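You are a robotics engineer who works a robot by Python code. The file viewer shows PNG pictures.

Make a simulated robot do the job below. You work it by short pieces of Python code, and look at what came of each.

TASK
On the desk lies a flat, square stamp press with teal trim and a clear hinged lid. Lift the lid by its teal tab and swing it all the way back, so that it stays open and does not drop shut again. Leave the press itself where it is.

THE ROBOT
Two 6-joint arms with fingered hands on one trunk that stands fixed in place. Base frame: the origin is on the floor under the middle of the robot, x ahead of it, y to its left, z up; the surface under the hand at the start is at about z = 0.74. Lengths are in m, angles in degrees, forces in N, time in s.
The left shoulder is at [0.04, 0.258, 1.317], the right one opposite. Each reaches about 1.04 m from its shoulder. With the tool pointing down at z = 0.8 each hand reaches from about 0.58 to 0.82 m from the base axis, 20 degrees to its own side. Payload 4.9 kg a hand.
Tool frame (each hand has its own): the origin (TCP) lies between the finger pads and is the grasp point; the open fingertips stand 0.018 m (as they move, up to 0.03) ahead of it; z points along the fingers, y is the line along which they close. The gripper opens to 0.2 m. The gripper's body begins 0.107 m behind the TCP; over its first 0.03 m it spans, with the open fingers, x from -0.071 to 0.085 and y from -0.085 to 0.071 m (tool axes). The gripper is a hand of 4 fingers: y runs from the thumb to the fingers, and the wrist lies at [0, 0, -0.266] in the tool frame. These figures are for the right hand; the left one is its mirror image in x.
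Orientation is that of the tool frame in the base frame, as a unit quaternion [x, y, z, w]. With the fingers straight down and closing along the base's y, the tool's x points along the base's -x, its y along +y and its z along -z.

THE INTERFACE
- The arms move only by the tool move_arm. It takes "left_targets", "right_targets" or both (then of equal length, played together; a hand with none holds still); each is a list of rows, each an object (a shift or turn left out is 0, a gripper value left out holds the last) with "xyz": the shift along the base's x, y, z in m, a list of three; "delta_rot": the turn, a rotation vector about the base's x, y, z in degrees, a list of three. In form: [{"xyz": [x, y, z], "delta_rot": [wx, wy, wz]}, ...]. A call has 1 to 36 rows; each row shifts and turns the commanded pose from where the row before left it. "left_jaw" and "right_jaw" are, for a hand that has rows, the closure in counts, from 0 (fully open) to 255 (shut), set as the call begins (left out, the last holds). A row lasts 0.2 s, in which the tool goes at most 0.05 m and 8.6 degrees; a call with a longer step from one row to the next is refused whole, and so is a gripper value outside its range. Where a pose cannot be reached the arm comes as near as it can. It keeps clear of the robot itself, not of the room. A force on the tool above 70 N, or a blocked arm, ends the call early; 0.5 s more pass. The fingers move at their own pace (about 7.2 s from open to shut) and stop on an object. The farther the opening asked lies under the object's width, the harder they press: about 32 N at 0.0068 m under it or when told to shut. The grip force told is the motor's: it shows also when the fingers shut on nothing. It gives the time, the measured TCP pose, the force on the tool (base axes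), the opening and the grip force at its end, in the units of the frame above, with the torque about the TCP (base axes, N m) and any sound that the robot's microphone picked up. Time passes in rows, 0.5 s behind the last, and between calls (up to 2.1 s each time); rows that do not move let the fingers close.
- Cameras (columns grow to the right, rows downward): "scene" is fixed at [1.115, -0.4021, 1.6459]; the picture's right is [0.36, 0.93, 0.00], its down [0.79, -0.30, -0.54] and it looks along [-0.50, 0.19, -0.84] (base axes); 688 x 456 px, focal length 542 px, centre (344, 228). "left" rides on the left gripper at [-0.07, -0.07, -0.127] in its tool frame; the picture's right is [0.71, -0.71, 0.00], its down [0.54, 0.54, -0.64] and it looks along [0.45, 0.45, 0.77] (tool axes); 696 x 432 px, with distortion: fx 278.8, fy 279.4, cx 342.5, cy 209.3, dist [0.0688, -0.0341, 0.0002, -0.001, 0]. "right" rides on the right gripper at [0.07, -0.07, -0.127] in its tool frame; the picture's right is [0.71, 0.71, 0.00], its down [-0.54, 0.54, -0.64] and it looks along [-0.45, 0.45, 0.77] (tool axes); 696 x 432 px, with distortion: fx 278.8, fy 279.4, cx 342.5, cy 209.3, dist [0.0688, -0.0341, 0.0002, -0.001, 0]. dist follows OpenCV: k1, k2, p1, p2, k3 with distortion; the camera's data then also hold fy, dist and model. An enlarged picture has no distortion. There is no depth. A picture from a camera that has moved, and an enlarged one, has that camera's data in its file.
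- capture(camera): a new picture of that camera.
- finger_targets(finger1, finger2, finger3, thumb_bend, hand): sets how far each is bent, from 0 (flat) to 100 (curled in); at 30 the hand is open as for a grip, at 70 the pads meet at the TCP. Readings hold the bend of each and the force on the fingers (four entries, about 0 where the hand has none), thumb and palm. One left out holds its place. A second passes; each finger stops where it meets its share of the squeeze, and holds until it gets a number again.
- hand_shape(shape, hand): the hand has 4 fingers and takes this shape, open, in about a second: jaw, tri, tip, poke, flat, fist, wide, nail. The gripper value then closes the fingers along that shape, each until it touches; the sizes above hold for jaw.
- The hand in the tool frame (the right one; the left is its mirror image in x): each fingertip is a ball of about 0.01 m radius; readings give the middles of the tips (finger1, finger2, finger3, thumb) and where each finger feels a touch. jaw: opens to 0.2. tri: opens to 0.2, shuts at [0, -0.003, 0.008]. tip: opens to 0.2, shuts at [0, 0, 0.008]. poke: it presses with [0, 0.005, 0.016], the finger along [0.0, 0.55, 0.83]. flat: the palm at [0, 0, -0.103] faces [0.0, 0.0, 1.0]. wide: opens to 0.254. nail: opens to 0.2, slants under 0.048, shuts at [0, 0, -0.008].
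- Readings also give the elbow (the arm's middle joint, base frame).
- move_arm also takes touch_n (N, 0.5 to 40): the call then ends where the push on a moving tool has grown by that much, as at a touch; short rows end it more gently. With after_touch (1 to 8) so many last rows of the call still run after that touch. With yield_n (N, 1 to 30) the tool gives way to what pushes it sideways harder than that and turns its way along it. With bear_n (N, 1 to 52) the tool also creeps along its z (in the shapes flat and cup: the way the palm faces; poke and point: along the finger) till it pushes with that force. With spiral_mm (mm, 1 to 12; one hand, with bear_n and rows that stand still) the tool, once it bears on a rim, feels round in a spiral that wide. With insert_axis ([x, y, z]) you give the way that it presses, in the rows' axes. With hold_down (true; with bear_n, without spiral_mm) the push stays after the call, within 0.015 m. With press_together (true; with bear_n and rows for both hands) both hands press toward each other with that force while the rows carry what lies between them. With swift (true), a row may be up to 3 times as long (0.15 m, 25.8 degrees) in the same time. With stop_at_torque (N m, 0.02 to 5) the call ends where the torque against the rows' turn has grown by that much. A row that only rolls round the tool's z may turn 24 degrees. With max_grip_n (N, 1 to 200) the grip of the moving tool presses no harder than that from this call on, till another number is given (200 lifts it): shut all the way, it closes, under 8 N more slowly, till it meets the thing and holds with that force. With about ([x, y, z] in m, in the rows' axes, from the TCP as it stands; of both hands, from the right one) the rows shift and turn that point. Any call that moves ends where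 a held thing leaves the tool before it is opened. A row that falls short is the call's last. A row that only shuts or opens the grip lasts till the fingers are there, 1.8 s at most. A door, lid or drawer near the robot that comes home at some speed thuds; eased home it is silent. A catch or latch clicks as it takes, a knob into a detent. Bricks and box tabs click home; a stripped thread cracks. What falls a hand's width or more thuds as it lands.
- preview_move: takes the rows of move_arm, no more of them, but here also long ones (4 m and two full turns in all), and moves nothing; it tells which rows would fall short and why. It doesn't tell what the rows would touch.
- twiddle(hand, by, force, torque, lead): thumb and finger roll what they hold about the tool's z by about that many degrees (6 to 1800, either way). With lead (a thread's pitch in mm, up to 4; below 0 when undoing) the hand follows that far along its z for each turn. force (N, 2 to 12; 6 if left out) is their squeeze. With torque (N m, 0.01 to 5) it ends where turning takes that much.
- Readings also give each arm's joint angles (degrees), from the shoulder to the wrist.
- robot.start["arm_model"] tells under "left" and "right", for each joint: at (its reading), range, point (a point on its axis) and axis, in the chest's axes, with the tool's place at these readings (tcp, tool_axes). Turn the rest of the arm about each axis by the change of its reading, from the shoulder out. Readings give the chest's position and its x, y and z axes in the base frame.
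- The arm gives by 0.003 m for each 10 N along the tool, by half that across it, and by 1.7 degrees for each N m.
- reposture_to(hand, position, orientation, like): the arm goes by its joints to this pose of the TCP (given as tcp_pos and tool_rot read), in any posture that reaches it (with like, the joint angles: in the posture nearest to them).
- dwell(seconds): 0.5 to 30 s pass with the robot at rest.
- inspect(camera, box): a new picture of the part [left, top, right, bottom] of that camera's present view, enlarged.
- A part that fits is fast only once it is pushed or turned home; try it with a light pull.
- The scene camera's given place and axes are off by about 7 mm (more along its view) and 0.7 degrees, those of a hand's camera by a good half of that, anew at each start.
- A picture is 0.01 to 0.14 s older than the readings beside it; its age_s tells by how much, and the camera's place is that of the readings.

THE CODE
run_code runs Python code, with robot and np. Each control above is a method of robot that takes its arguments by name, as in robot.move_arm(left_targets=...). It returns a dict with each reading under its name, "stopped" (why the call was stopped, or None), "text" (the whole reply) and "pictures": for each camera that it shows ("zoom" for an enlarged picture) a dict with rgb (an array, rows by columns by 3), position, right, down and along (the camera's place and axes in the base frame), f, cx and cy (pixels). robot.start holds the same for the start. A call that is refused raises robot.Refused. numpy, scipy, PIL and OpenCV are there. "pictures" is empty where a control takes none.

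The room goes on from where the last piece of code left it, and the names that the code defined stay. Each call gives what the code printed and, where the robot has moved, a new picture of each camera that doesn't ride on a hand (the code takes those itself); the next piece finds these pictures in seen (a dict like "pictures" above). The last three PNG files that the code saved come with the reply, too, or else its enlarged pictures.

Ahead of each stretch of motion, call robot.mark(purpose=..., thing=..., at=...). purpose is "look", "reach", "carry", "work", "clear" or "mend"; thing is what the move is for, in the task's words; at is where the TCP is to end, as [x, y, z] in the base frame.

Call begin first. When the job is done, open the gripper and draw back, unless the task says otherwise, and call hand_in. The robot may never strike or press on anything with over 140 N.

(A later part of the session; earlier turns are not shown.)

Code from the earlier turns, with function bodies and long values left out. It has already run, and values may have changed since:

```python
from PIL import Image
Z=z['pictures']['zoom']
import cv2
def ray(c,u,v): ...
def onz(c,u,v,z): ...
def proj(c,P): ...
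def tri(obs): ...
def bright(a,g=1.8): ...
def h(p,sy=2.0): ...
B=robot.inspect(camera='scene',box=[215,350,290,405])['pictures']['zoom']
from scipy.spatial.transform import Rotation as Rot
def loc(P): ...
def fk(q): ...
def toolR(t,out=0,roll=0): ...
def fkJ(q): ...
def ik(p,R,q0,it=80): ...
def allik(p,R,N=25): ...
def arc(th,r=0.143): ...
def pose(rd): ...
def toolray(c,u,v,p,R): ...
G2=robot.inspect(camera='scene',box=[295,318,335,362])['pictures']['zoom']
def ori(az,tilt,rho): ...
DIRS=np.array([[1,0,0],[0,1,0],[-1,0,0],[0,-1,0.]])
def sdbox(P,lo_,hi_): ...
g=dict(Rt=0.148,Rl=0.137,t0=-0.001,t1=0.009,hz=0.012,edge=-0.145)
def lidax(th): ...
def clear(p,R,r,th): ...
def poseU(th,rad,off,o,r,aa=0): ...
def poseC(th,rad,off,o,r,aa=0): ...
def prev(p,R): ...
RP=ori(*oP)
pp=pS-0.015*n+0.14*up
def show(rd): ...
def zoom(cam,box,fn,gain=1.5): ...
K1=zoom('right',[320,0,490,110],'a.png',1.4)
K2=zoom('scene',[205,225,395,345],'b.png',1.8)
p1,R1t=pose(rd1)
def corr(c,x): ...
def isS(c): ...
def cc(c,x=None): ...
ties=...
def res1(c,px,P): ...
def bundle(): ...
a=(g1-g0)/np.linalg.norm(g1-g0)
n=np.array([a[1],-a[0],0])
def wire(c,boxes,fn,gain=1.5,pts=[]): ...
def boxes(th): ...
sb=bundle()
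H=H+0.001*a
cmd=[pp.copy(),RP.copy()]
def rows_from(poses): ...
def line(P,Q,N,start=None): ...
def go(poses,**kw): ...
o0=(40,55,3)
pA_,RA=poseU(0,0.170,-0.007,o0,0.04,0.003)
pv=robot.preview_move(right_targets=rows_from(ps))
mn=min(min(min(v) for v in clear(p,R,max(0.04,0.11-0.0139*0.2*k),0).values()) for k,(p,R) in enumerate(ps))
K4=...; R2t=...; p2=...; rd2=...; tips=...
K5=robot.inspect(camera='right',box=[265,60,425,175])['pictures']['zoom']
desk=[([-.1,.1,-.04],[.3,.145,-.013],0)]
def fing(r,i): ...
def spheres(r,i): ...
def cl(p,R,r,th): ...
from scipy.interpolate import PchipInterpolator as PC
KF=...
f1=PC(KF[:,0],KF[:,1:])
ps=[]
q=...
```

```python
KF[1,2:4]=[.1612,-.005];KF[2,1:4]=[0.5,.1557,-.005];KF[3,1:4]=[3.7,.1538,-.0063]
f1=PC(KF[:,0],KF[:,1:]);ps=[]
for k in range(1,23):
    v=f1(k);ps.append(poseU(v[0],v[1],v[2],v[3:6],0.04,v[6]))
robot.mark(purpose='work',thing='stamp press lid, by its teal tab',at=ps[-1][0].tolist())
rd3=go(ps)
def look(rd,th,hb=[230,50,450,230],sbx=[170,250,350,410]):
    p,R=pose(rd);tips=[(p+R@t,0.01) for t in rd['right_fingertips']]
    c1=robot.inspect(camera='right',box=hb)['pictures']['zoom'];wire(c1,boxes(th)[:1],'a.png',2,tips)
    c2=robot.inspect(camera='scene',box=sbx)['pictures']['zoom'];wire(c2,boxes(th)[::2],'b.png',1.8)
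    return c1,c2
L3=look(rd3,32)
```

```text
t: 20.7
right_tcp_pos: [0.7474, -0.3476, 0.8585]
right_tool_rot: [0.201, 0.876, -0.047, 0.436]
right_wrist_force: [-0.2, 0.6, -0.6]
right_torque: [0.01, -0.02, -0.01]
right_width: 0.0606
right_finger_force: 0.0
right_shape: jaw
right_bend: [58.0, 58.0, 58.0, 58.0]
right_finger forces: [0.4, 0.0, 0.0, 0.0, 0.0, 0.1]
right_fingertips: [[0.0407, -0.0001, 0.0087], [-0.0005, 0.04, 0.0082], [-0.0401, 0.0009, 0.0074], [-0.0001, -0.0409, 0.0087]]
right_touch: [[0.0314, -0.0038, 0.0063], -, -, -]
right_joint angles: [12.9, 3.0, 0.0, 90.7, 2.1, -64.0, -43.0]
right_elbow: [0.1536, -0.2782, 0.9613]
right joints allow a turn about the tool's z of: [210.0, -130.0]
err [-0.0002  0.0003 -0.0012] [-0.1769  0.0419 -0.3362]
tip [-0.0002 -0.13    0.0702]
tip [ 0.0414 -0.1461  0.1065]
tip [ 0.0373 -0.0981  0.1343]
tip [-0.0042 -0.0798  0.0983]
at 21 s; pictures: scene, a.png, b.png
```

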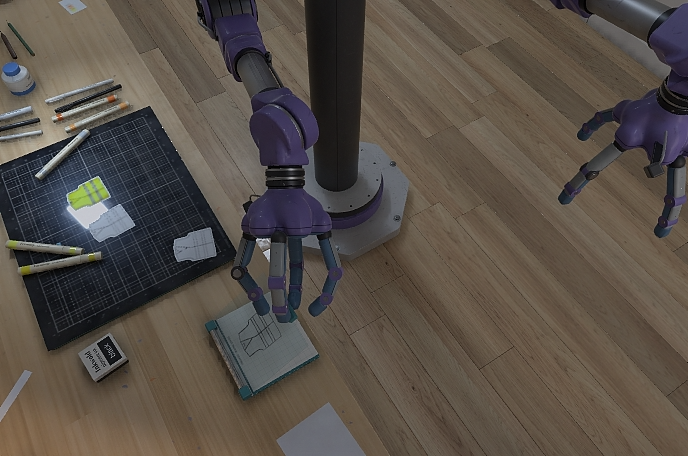

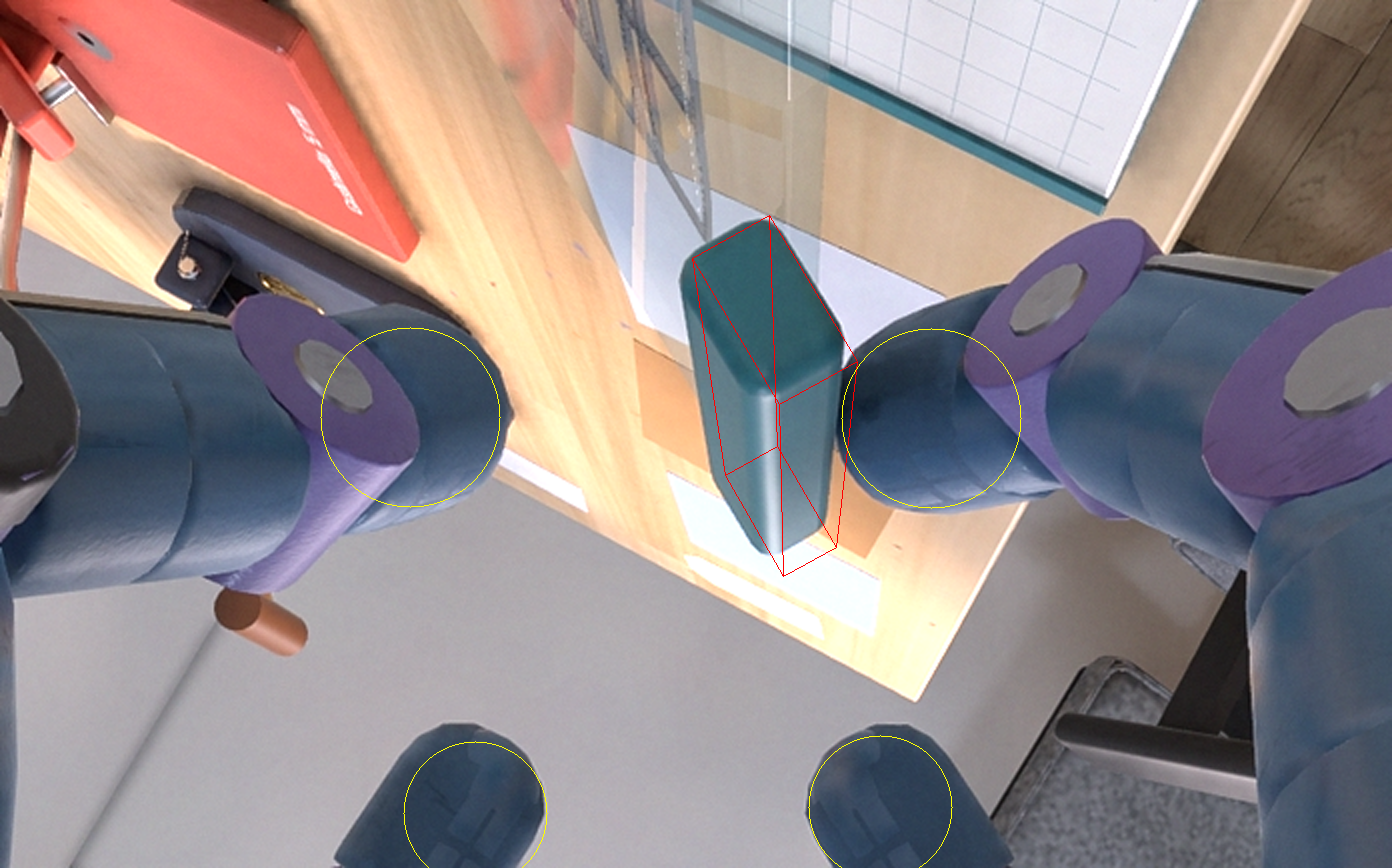

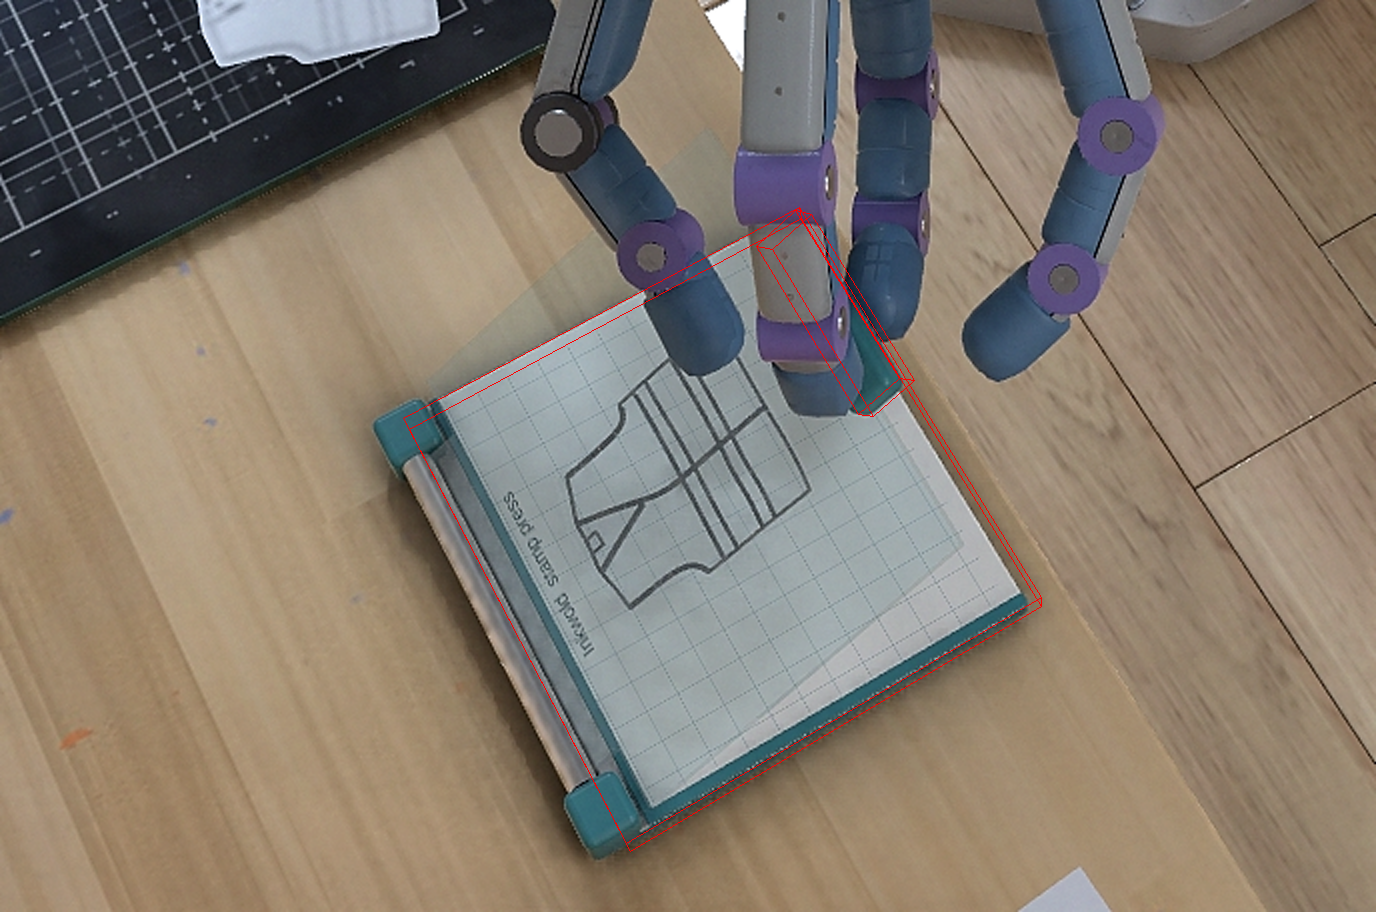

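```python
def baseshift():
    Zn=robot.inspect(camera='scene',box=[190,270,340,410])['pictures']['zoom'];out=[]
    g0_=cv2.cvtColor(Z['rgb'],cv2.COLOR_RGB2LAB)[:,:,1].astype(np.float32);g1_=cv2.cvtColor(Zn['rgb'],cv2.COLOR_RGB2LAB)[:,:,1].astype(np.float32)
    for (u,v) in [(170,178),(283,398),(520,275)]:
        t=cv2.resize(g0_[v-22:v+22,u-22:u+22],None,fx=4,fy=4);w=cv2.resize(g1_[v-50:v+50,u-50:u+50],None,fx=4,fy=4)
        m=cv2.matchTemplate(w,t,cv2.TM_CCOEFF_NORMED);_,mx,_,l=cv2.minMaxLoc(m);du,dv=l[0]/4-28,l[1]/4-28
        d=onz(cc(Z),u+du,v+dv,.75)-onz(cc(Z),u,v,.75);print('shift a,n mm',round(1000*d@a,1),round(1000*d@n,1),round(mx,2));out.append(d)
    return np.mean(out[:2],0)
H0=H.copy();H=H0+baseshift()
p3,R3t=pose(rd3);er,et=lidax(32);u_=cmd[0]+cmd[1]@fing(0.04,0)[3]-H;print(u_@er,u_@et,u_@a)
KF=np.array([[0,32,u_@er,u_@et,30,52,7,u_@a],[3,37,.148,-.008,28,51,10,0],[10,58,.1455,-.008,19,46,23,0],[17,80,.1445,-.008,7,41,37,0],[23,92,.144,-.008,0,38,46,0]])
f1=PC(KF[:,0],KF[:,1:]);ps=[];q=np.array(rd3['right_joint angles'])
for k in range(1,24):
    v=f1(k);r_=max(0.029,0.04-0.0139*0.2*k);p,R=poseU(v[0],v[1],v[2],v[3:6],r_,v[6]);ps.append((p,R));q,e=ik(p,R,q)
    er,et=lidax(v[0]);c_=p+R@fing(r_,3)[3]-H
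    print(k,round(v[0],1),np.round(q),cl(p,R,r_,v[0]),'Ctip',round(c_@er,4),round(c_@et,4))
print(robot.preview_move(right_targets=rows_from(ps))['text'])
```

```text
shift a,n mm -0.2 2.5 0.98
shift a,n mm -0.1 3.1 0.98
shift a,n mm 0.5 3.1 0.92
0.15037798290779772 -0.009485928638447019 0.00013809094397878975
1 33.4 [ 13.   4.   0.  91.   4. -64. -43.] U [0.9, 5.1, 70.9] C [18.7, 25.1, 100.7, 238.5] f2 23 f3 38 cam 76 palm 40 Ctip 0.1251 0.0381
2 35.1 [ 13.   5.   0.  92.   6. -65. -43.] U [0.3, 4.1, 73.9] C [15.9, 22.5, 101.8, 236.6] f2 20 f3 34 cam 76 palm 40 Ctip 0.1267 0.0355
3 37.0 [ 13.   6.   0.  92.   8. -66. -42.] U [0.0, 3.4, 77.2] C [12.7, 19.6, 103.3, 234.6] f2 17 f3 29 cam 76 palm 39 Ctip 0.1285 0.0326
4 39.3 [ 13.   7.   0.  92.  10. -66. -42.] U [0.0, 3.0, 81.2] C [9.6, 16.6, 105.3, 232.4] f2 15 f3 24 cam 77 palm 38 Ctip 0.1304 0.0296
5 42.0 [ 13.   8.   0.  93.  13. -68. -41.] U [0.0, 2.6, 86.8] C [10.0, 17.0, 109.6, 229.4] f2 14 f3 24 cam 77 palm 38 Ctip 0.1308 0.03
6 45.0 [ 14.  10.   0.  93.  17. -69. -41.] U [-0.0, 2.2, 92.9] C [10.3, 17.3, 114.1, 226.1] f2 14 f3 24 cam 77 palm 38 Ctip 0.1314 0.0303
7 48.2 [ 15.  12.   0.  93.  20. -71. -40.] U [-0.0, 1.9, 99.2] C [10.7, 17.7, 118.5, 222.5] f2 14 f3 24 cam 77 palm 38 Ctip 0.1321 0.0307
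8 51.5 [ 15.  13.   0.  92.  24. -72. -39.] U [-0.0, 1.7, 105.3] C [11.1, 18.1, 122.8, 218.6] f2 14 f3 24 cam 77 palm 38 Ctip 0.1328 0.0311
9 54.8 [ 16.  15.   0.  92.  28. -73. -38.] U [0.0, 1.4, 111.0] C [11.5, 18.5, 126.8, 214.7] f2 14 f3 24 cam 77 palm 38 Ctip 0.1337 0.0315
10 58.0 [ 17.  17.   0.  92.  31. -74. -38.] U [0.0, 1.2, 116.2] C [11.8, 18.8, 130.3, 210.8] f2 14 f3 24 cam 77 palm 39 Ctip 0.1345 0.0318
11 61.2 [ 18.  19.   0.  91.  35. -75. -37.] U [0.0, 1.1, 121.1] C [12.1, 19.1, 133.4, 206.7] f2 14 f3 24 cam 78 palm 39 Ctip 0.1355 0.0321
12 64.5 [ 19.  20.   0.  90.  38. -76. -37.] U [0.0, 0.9, 125.8] C [12.4, 19.4, 136.3, 202.4] f2 14 f3 24 cam 78 palm 39 Ctip 0.1365 0.0324
13 67.9 [ 20.  22.   0.  89.  42. -76. -37.] U [-0.0, 0.8, 130.2] C [12.7, 19.7, 138.9, 197.8] f2 15 f3 24 cam 78 palm 40 Ctip 0.1376 0.0327
14 71.2 [ 21.  24.   0.  87.  45. -77. -38.] U [-0.0, 0.7, 133.6] C [12.9, 20.0, 141.0, 193.2] f2 15 f3 23 cam 78 palm 40 Ctip 0.1387 0.0329
15 74.4 [ 22.  25.   0.  86.  48. -77. -38.] U [0.0, 0.6, 136.3] C [13.1, 20.3, 142.6, 188.8] f2 15 f3 23 cam 79 palm 41 Ctip 0.1398 0.0331
16 77.4 [ 23.  26.   0.  84.  51. -78. -39.] U [0.0, 0.5, 138.4] C [13.2, 20.6, 143.7, 184.6] f2 15 f3 23 cam 79 palm 41 Ctip 0.1409 0.0332
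17 80.0 [ 24.  27.   0.  83.  54. -79. -39.] U [-0.0, 0.4, 139.9] C [13.3, 20.8, 144.3, 180.9] f2 15 f3 23 cam 80 palm 42 Ctip 0.1418 0.0333
18 82.4 [ 25.  28.   0.  81.  56. -79. -39.] U [0.0, 0.3, 141.0] C [13.3, 21.0, 144.6, 177.4] f2 15 f3 23 cam 80 palm 42 Ctip 0.1425 0.0333
19 84.6 [ 26.  28.   0.  80.  58. -80. -40.] U [0.0, 0.2, 141.8] C [13.4, 21.2, 144.7, 174.2] f2 14 f3 23 cam 81 palm 42 Ctip 0.1433 0.0334
20 86.7 [ 26.  29.   0.  78.  59. -80. -40.] U [-0.0, 0.2, 142.4] C [13.4, 21.4, 144.6, 171.1] f2 14 f3 23 cam 81 palm 43 Ctip 0.144 0.0334
21 88.7 [ 27.  29.   0.  77.  61. -81. -40.] U [0.0, 0.0, 142.8] C [13.4, 21.6, 144.3, 168.3] f2 14 f3 23 cam 82 palm 43 Ctip 0.1446 0.0334
22 90.4 [ 28.  30.   0.  75.  62. -81. -41.] U [0.0, -0.1, 143.0] C [13.4, 21.7, 143.8, 165.7] f2 14 f3 23 cam 82 palm 44 Ctip 0.1452 0.0334
23 92.0 [ 29.  30.   0.  74.  63. -82. -41.] U [0.0, -0.2, 143.1] C [13.3, 21.8, 143.3, 163.4] f2 14 f3 23 cam 83 palm 44 Ctip 0.1457 0.0333
every row is in reach
right fingertips at the last pose, as now bent (base frame): [[0.75, -0.458, 0.891], [0.794, -0.45, 0.926], [0.804, -0.506, 0.925], [0.761, -0.514, 0.891]]
at 21 s; pictures: scene, 049_zoom.png
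```

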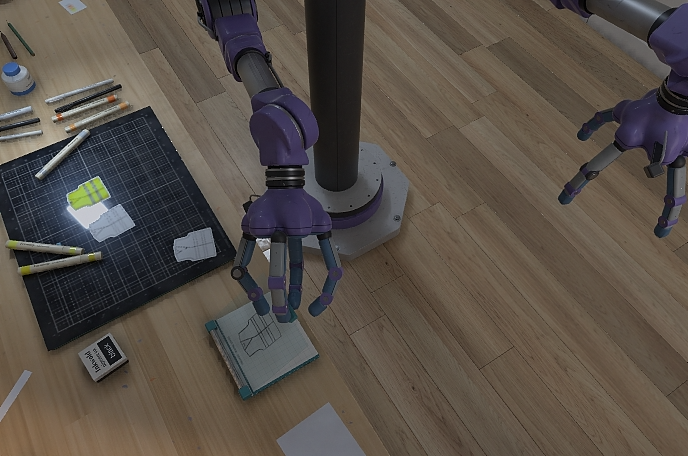

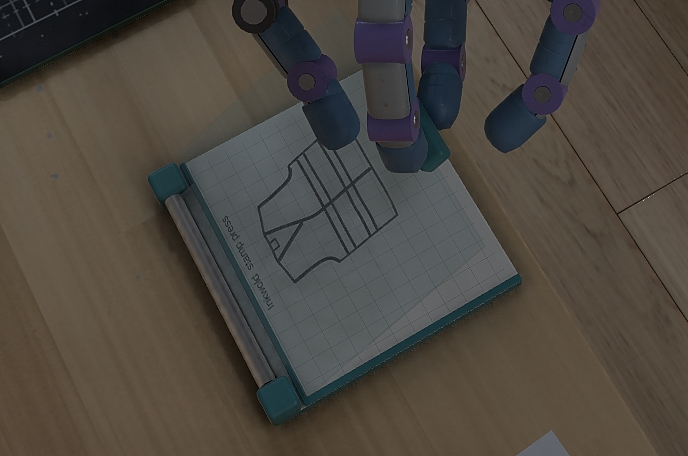

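```python
KF=np.array([[0,32,u_@er,u_@et,30,52,7,u_@a],[3,37,.149,-.008,28,51,11,0],[10,58,.1465,-.008,19,46,28,0],[17,80,.1448,-.008,7,41,48,-.002],[23,92,.1442,-.008,1,38,60,-.003]])
f1=PC(KF[:,0],KF[:,1:]);ps=[]
for k in range(1,24):
    v=f1(k);r_=max(0.029,0.04-0.0139*0.2*k);p,R=poseU(v[0],v[1],v[2],v[3:6],r_,v[6]);ps.append((p,R))
er,et=lidax(97);c_=p+R@fing(r_,3)[3]-H;print(cl(p,R,r_,92),c_@er,c_@et,c_@a)
pv=robot.preview_move(right_targets=rows_from(ps))['text'];print(pv)
if 'every row' in pv:
    robot.mark(purpose='work',thing='stamp press lid, by its teal tab',at=ps[-1][0].tolist())
    rd4=go(ps,right_jaw=206)
    L4=look(rd4,97,sbx=[110,250,330,420]);baseshift()
```

```text
U [-0.0, 0.2, 143.4] C [12.1, 19.3, 137.4, 159.2] f2 11 f3 26 cam 86 palm 44 0.14195139921716074 0.01977793888024117 -0.012234550256012075
every row is in reach
right fingertips at the last pose, as now bent (base frame): [[0.749, -0.457, 0.893], [0.794, -0.464, 0.926], [0.792, -0.519, 0.917], [0.747, -0.513, 0.884]]
Traceback (most recent call last):
  File "code20", line 10, in <module>
    rd4=go(ps,right_jaw=206)
  File "code15", line 15, in go
    rd=robot.move_arm(right_targets=rows_from(poses),**kw);show(rd)
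Refused: row 1 steps farther than a row can; nothing moved
at 21 s; pictures: scene
```

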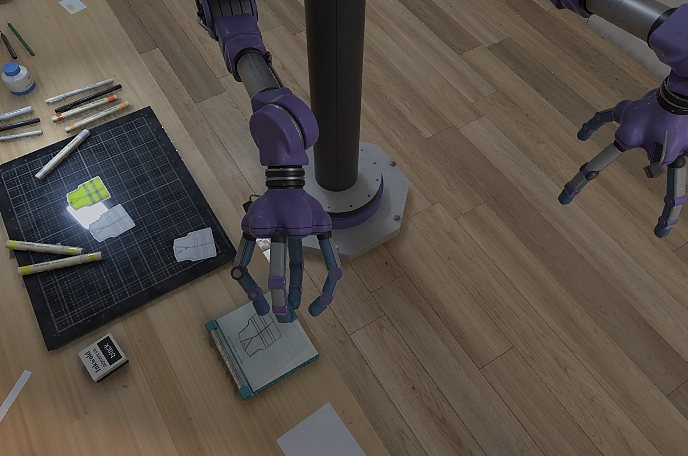

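```python
er,et=lidax(32)
KF[0]=[0,32,u_@er,u_@et,30,52,7,u_@a];print(KF[0])
f1=PC(KF[:,0],KF[:,1:]);ps=[]
for k in range(1,24):
    v=f1(k);r_=max(0.029,0.04-0.0139*0.2*k);p,R=poseU(v[0],v[1],v[2],v[3:6],r_,v[6]);ps.append((p,R))
def steps(ps):
    rw=rows_from(ps);s_=np.array([[1000*np.linalg.norm(x['xyz']),np.linalg.norm(x['delta_rot'])] for x in rw]);print(np.round(s_.T,1));return s_.max(0)
mx=steps(ps)
pv=robot.preview_move(right_targets=rows_from(ps))['text'];print(pv)
if 'every row' in pv and mx[0]<12:
    robot.mark(purpose='work',thing='stamp press lid, by its teal tab',at=ps[-1][0].tolist())
    rd4=go(ps,right_jaw=206)
    L4=look(rd4,97,sbx=[110,250,330,420]);baseshift()
```

```text
[ 0.     32.      0.1504 -0.0095 30.     52.      7.      0.0001]
[[2.8 3.3 3.6 4.3 7.4 8.2 8.7 9.  8.9 8.6 8.6 9.  9.2 9.1 8.7 8.1 7.2 6.5
  6.1 5.8 5.3 4.9 4.3]
 [0.9 1.1 1.3 1.5 1.8 2.  2.1 2.2 2.2 2.1 2.1 2.2 2.3 2.2 2.2 2.  1.8 1.7
  1.6 1.5 1.4 1.3 1.3]]
every row is in reach
right fingertips at the last pose, as now bent (base frame): [[0.749, -0.457, 0.893], [0.794, -0.464, 0.926], [0.792, -0.52, 0.917], [0.747, -0.513, 0.884]]
t: 24.9
right_tcp_pos: [0.7629, -0.4678, 0.9128]
right_tool_rot: [0.363, 0.866, 0.168, 0.299]
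right_wrist_force: [0.8, -0.5, 0.7]
right_torque: [-0.02, 0.01, -0.01]
right_width: 0.0396
right_finger_force: 0.1
right_shape: jaw
right_bend: [63.0, 63.0, 62.0, 62.0]
right_finger forces: [0.0, 0.0, 0.0, 0.1, 0.1, 0.0]
right_fingertips: [[0.0294, -0.0003, 0.0083], [0.0003, 0.0291, 0.0079], [-0.0288, 0.0002, 0.0078], [0.0006, -0.0293, 0.0076]]
right_joint angles: [24.6, 29.0, 0.0, 80.4, 57.5, -79.0, -27.3]
right_elbow: [0.2054, -0.4358, 1.0372]
right joints allow a turn about the tool's z of: [200.0, -140.0]
stopped in row 19 (right hand): the held thing left the tool; the commanded pose is now the measured one
err [-0.0026  0.0213  0.0015] [-4.6255 -2.839   2.345 ]
tip [-0.0021 -0.0223  0.1436]
tip [ 0.0285 -0.0149  0.1704]
tip [0.0213 0.0254 0.1673]
tip [-0.0099  0.0177  0.1408]
shift a,n mm -3.4 -2.0 0.52
shift a,n mm -3.1 6.4 0.94
shift a,n mm 5.4 6.9 0.91
at 25 s; pictures: scene, a.png, b.png
```

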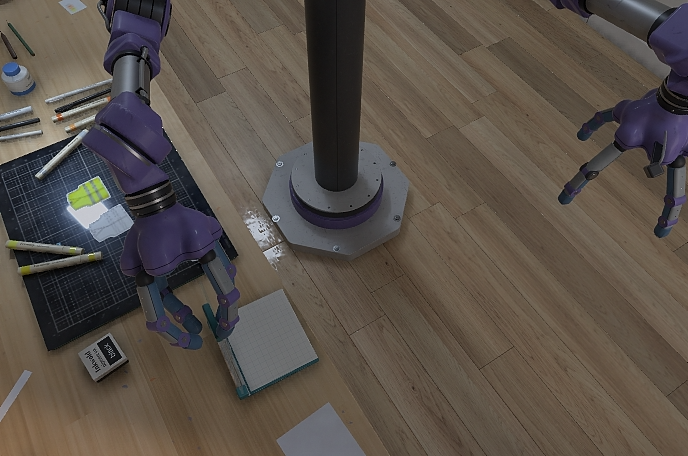

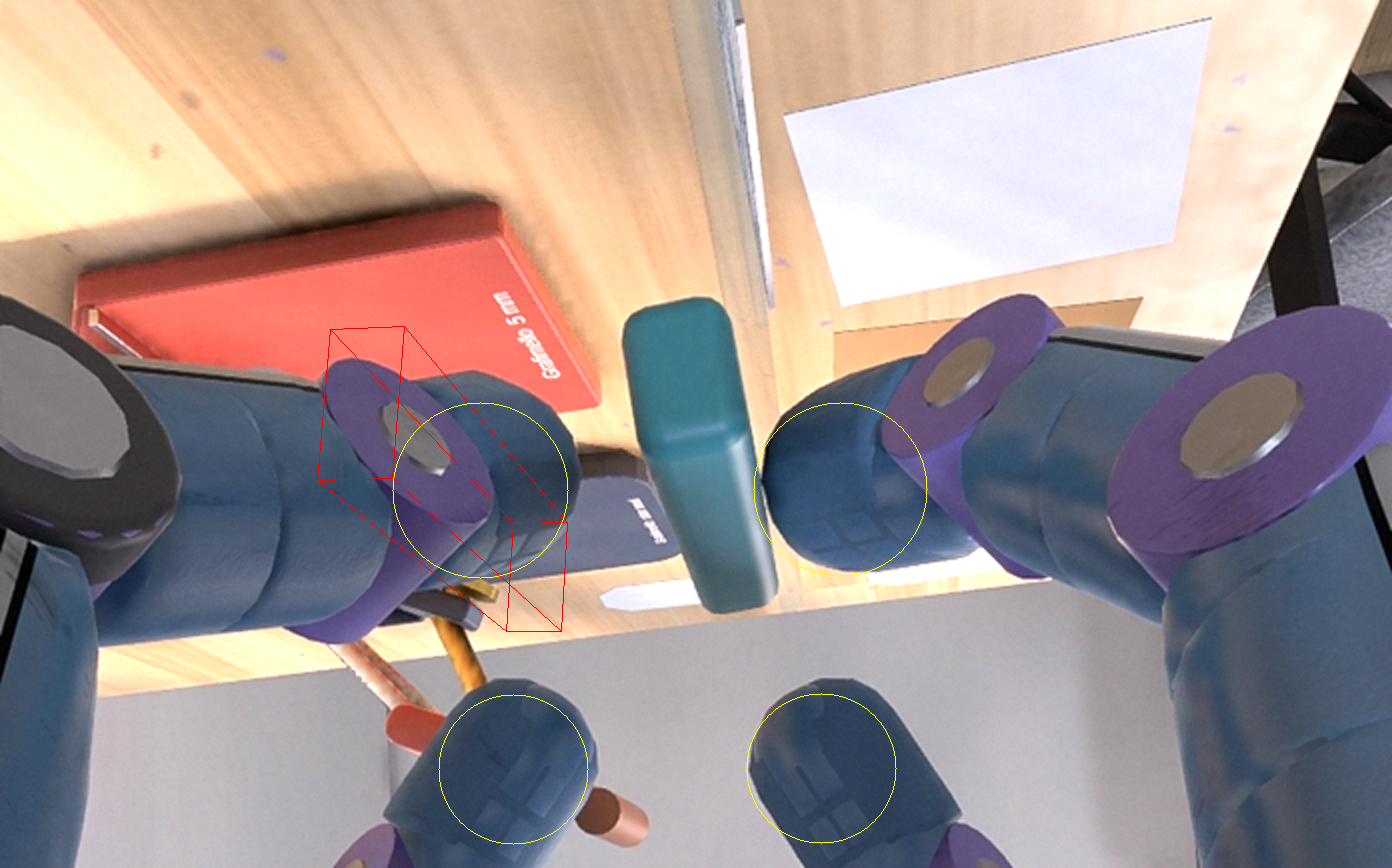

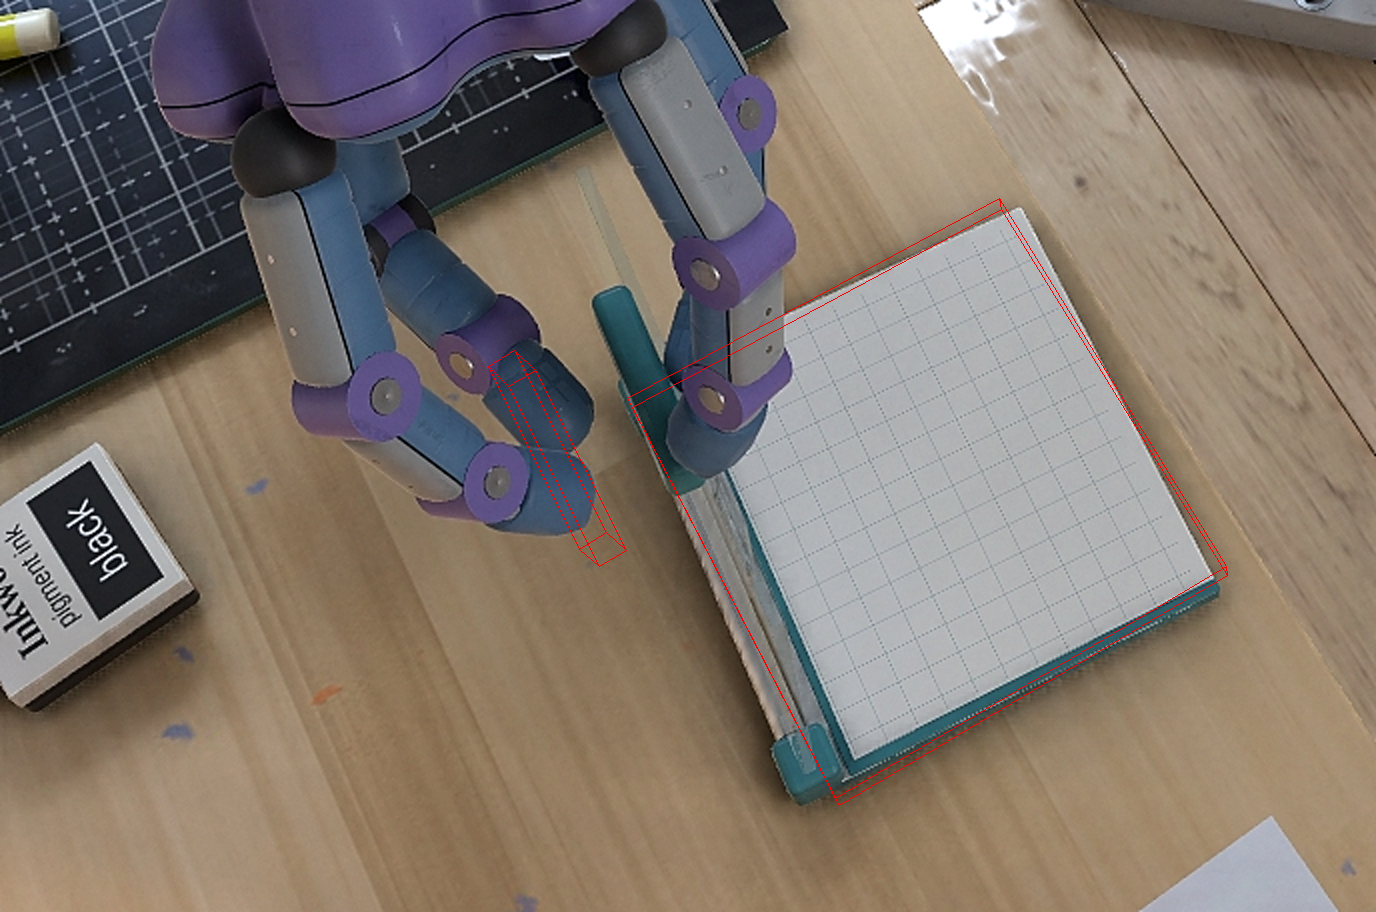

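```python
a0=a.copy();n0=n.copy()
Z4=zoom('scene',[190,270,340,410],'a.png',1.8)
B4=zoom('scene',[215,350,290,405],'b.png',1.8)
R4=robot.capture(camera='right')['pictures']['right'];Image.fromarray(R4['rgb']).resize((1392,864),Image.LANCZOS).save('r.png')
```

```text
at 25 s; pictures: a.png, b.png, r.png
```

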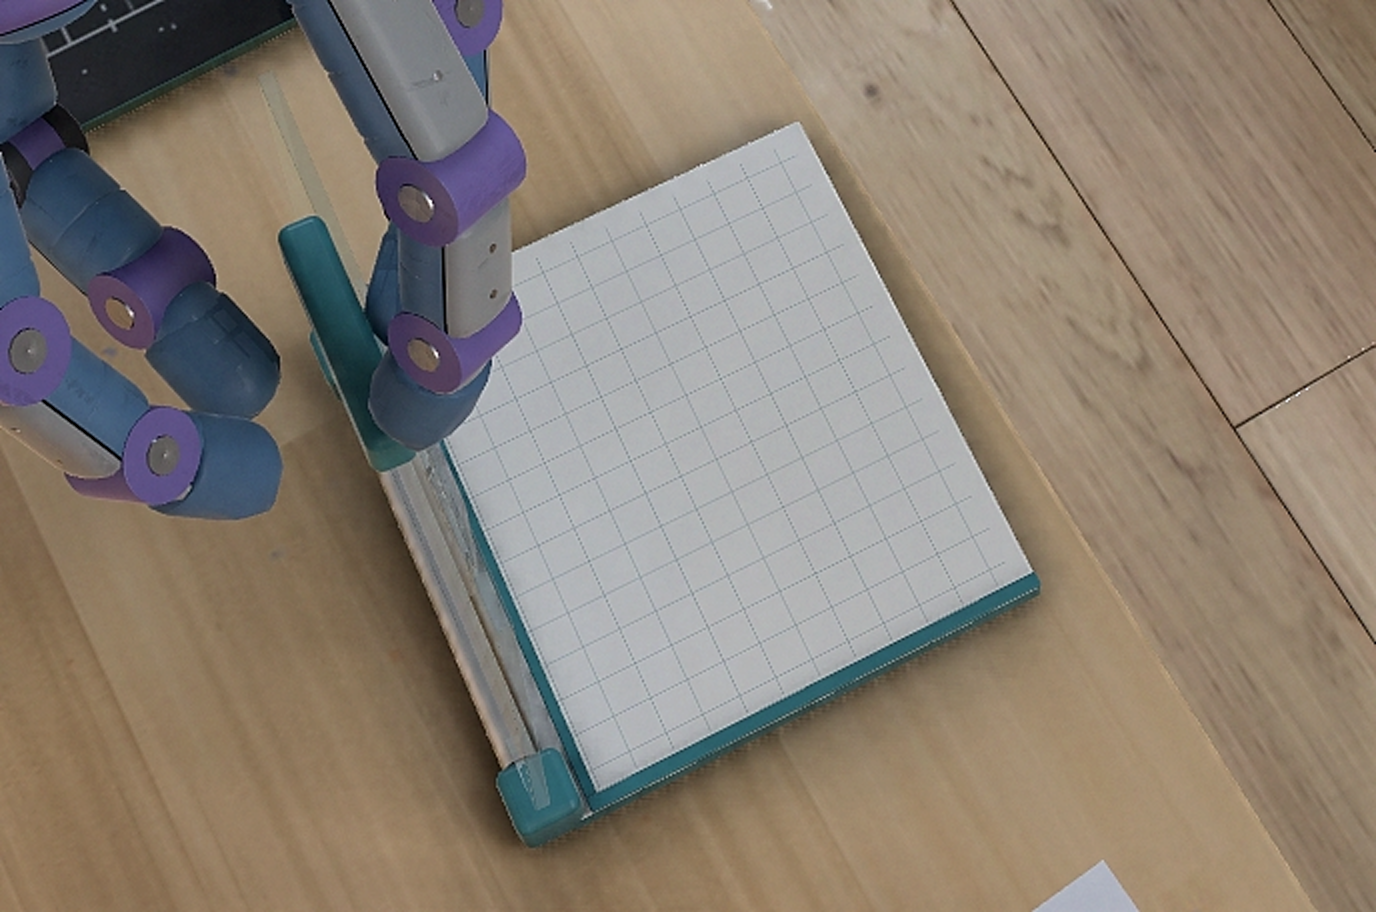

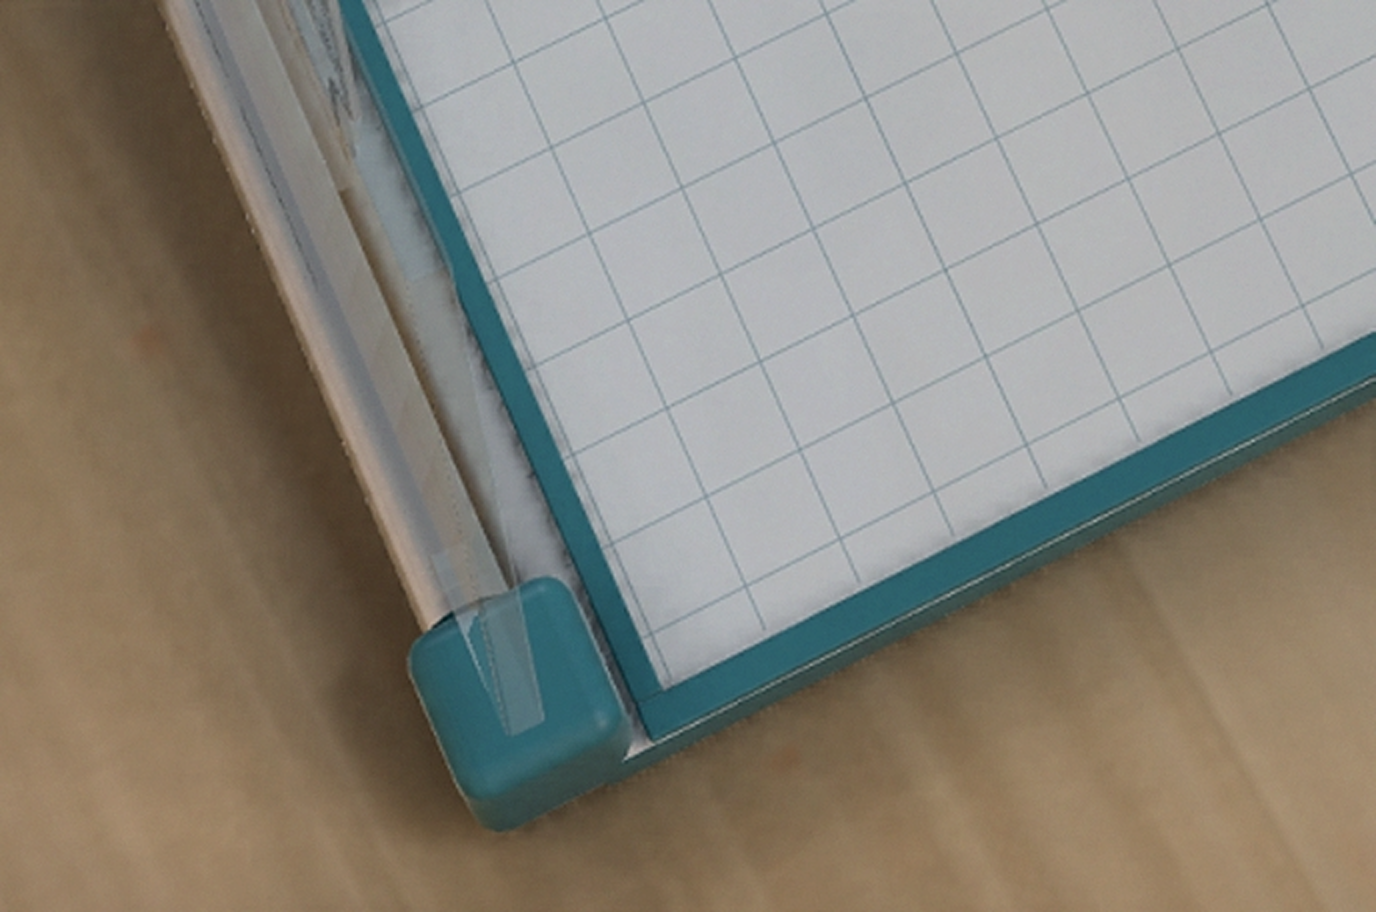

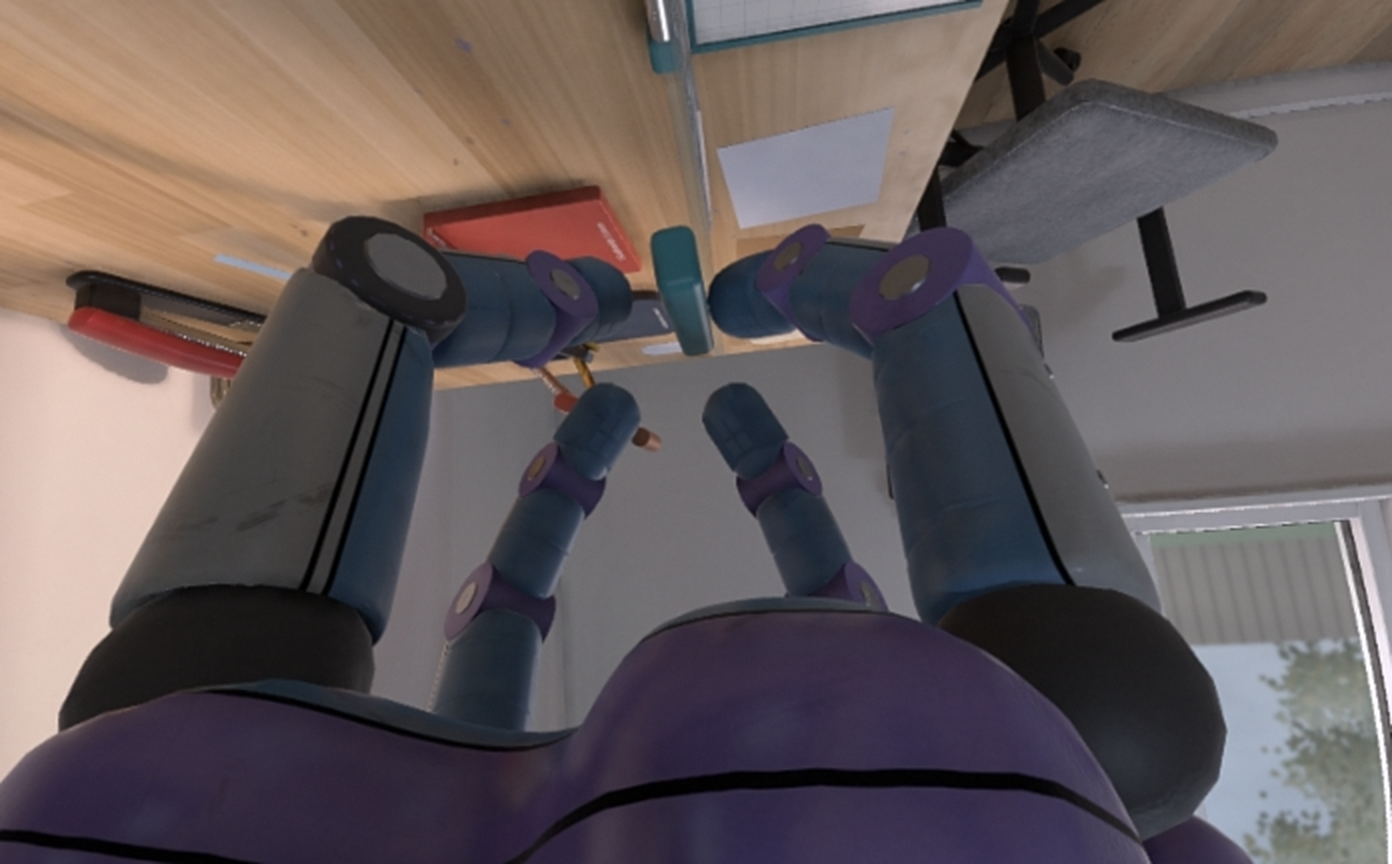

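```python
old=np.array([onz(cc(Z),*h((779,108)),.746),onz(cc(Z),*h((1044,540)),.748),onz(cc(B),*h((731,726)),.748)])
new=np.array([onz(cc(Z4),*h((800,121)),.746),onz(cc(Z4),*h((1033,572)),.748),onz(cc(B4),*h((654,740)),.748)])
def setpose(new):
    global a,n,H
    A_=old-old.mean(0);B_=new-new.mean(0)
    an=np.arctan2((A_[:,0]*B_[:,1]-A_[:,1]*B_[:,0]).sum(),(A_[:,:2]*B_[:,:2]).sum());Rz=Rot.from_euler('z',an).as_matrix()
    a=Rz@a0;n=Rz@n0;H=new.mean(0)+Rz@(H0-old.mean(0))
    print('turn',np.degrees(an),'centre moved',(H-.064*n)-(H0-.064*n0),'res',np.abs(A_@Rz.T-B_).max())
setpose(new)
p4,R4t=pose(rd4);tips=[(p4+R4t@t,0.01) for t in rd4['right_fingertips']]
for t in tips: print(loc(t[0]))
for th in [82,83,84]: print(th,cl(p4,R4t,0.029,th))
wire(L4[0],boxes(83.3)[:2],'a.png',2,tips);wire(Z4,boxes(83.3),'b.png',1.8,tips)
for p in [(97,445),(200,598),(35,712)]: print('ink',loc(onz(cc(L4[1]),*h(p),.755 if p[1]<500 else .738)))
```

```text
turn -3.9650614750412543 centre moved [ 0.0016 -0.0015  0.    ] res 0.0002528897218336823
[-0.0005 -0.0212  0.1436]
[ 0.0305 -0.0159  0.1704]
[0.0261 0.0248 0.1673]
[-0.0056  0.0192  0.1408]
82 U [-6.7, -4.5, 142.4] C [19.0, 26.0, 139.8, 167.8] f2 13 f3 31 cam 81 palm 42
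83 U [-4.2, -2.5, 142.4] C [16.6, 23.6, 139.8, 167.8] f2 13 f3 28 cam 81 palm 42
84 U [-1.6, -0.2, 142.4] C [14.2, 21.2, 139.8, 167.8] f2 13 f3 26 cam 81 palm 41
ink [-0.1301  0.159   0.0039]
ink [-0.0745  0.1476 -0.0131]
ink [-0.0629  0.2022 -0.0131]
at 25 s; pictures: a.png, b.png
```

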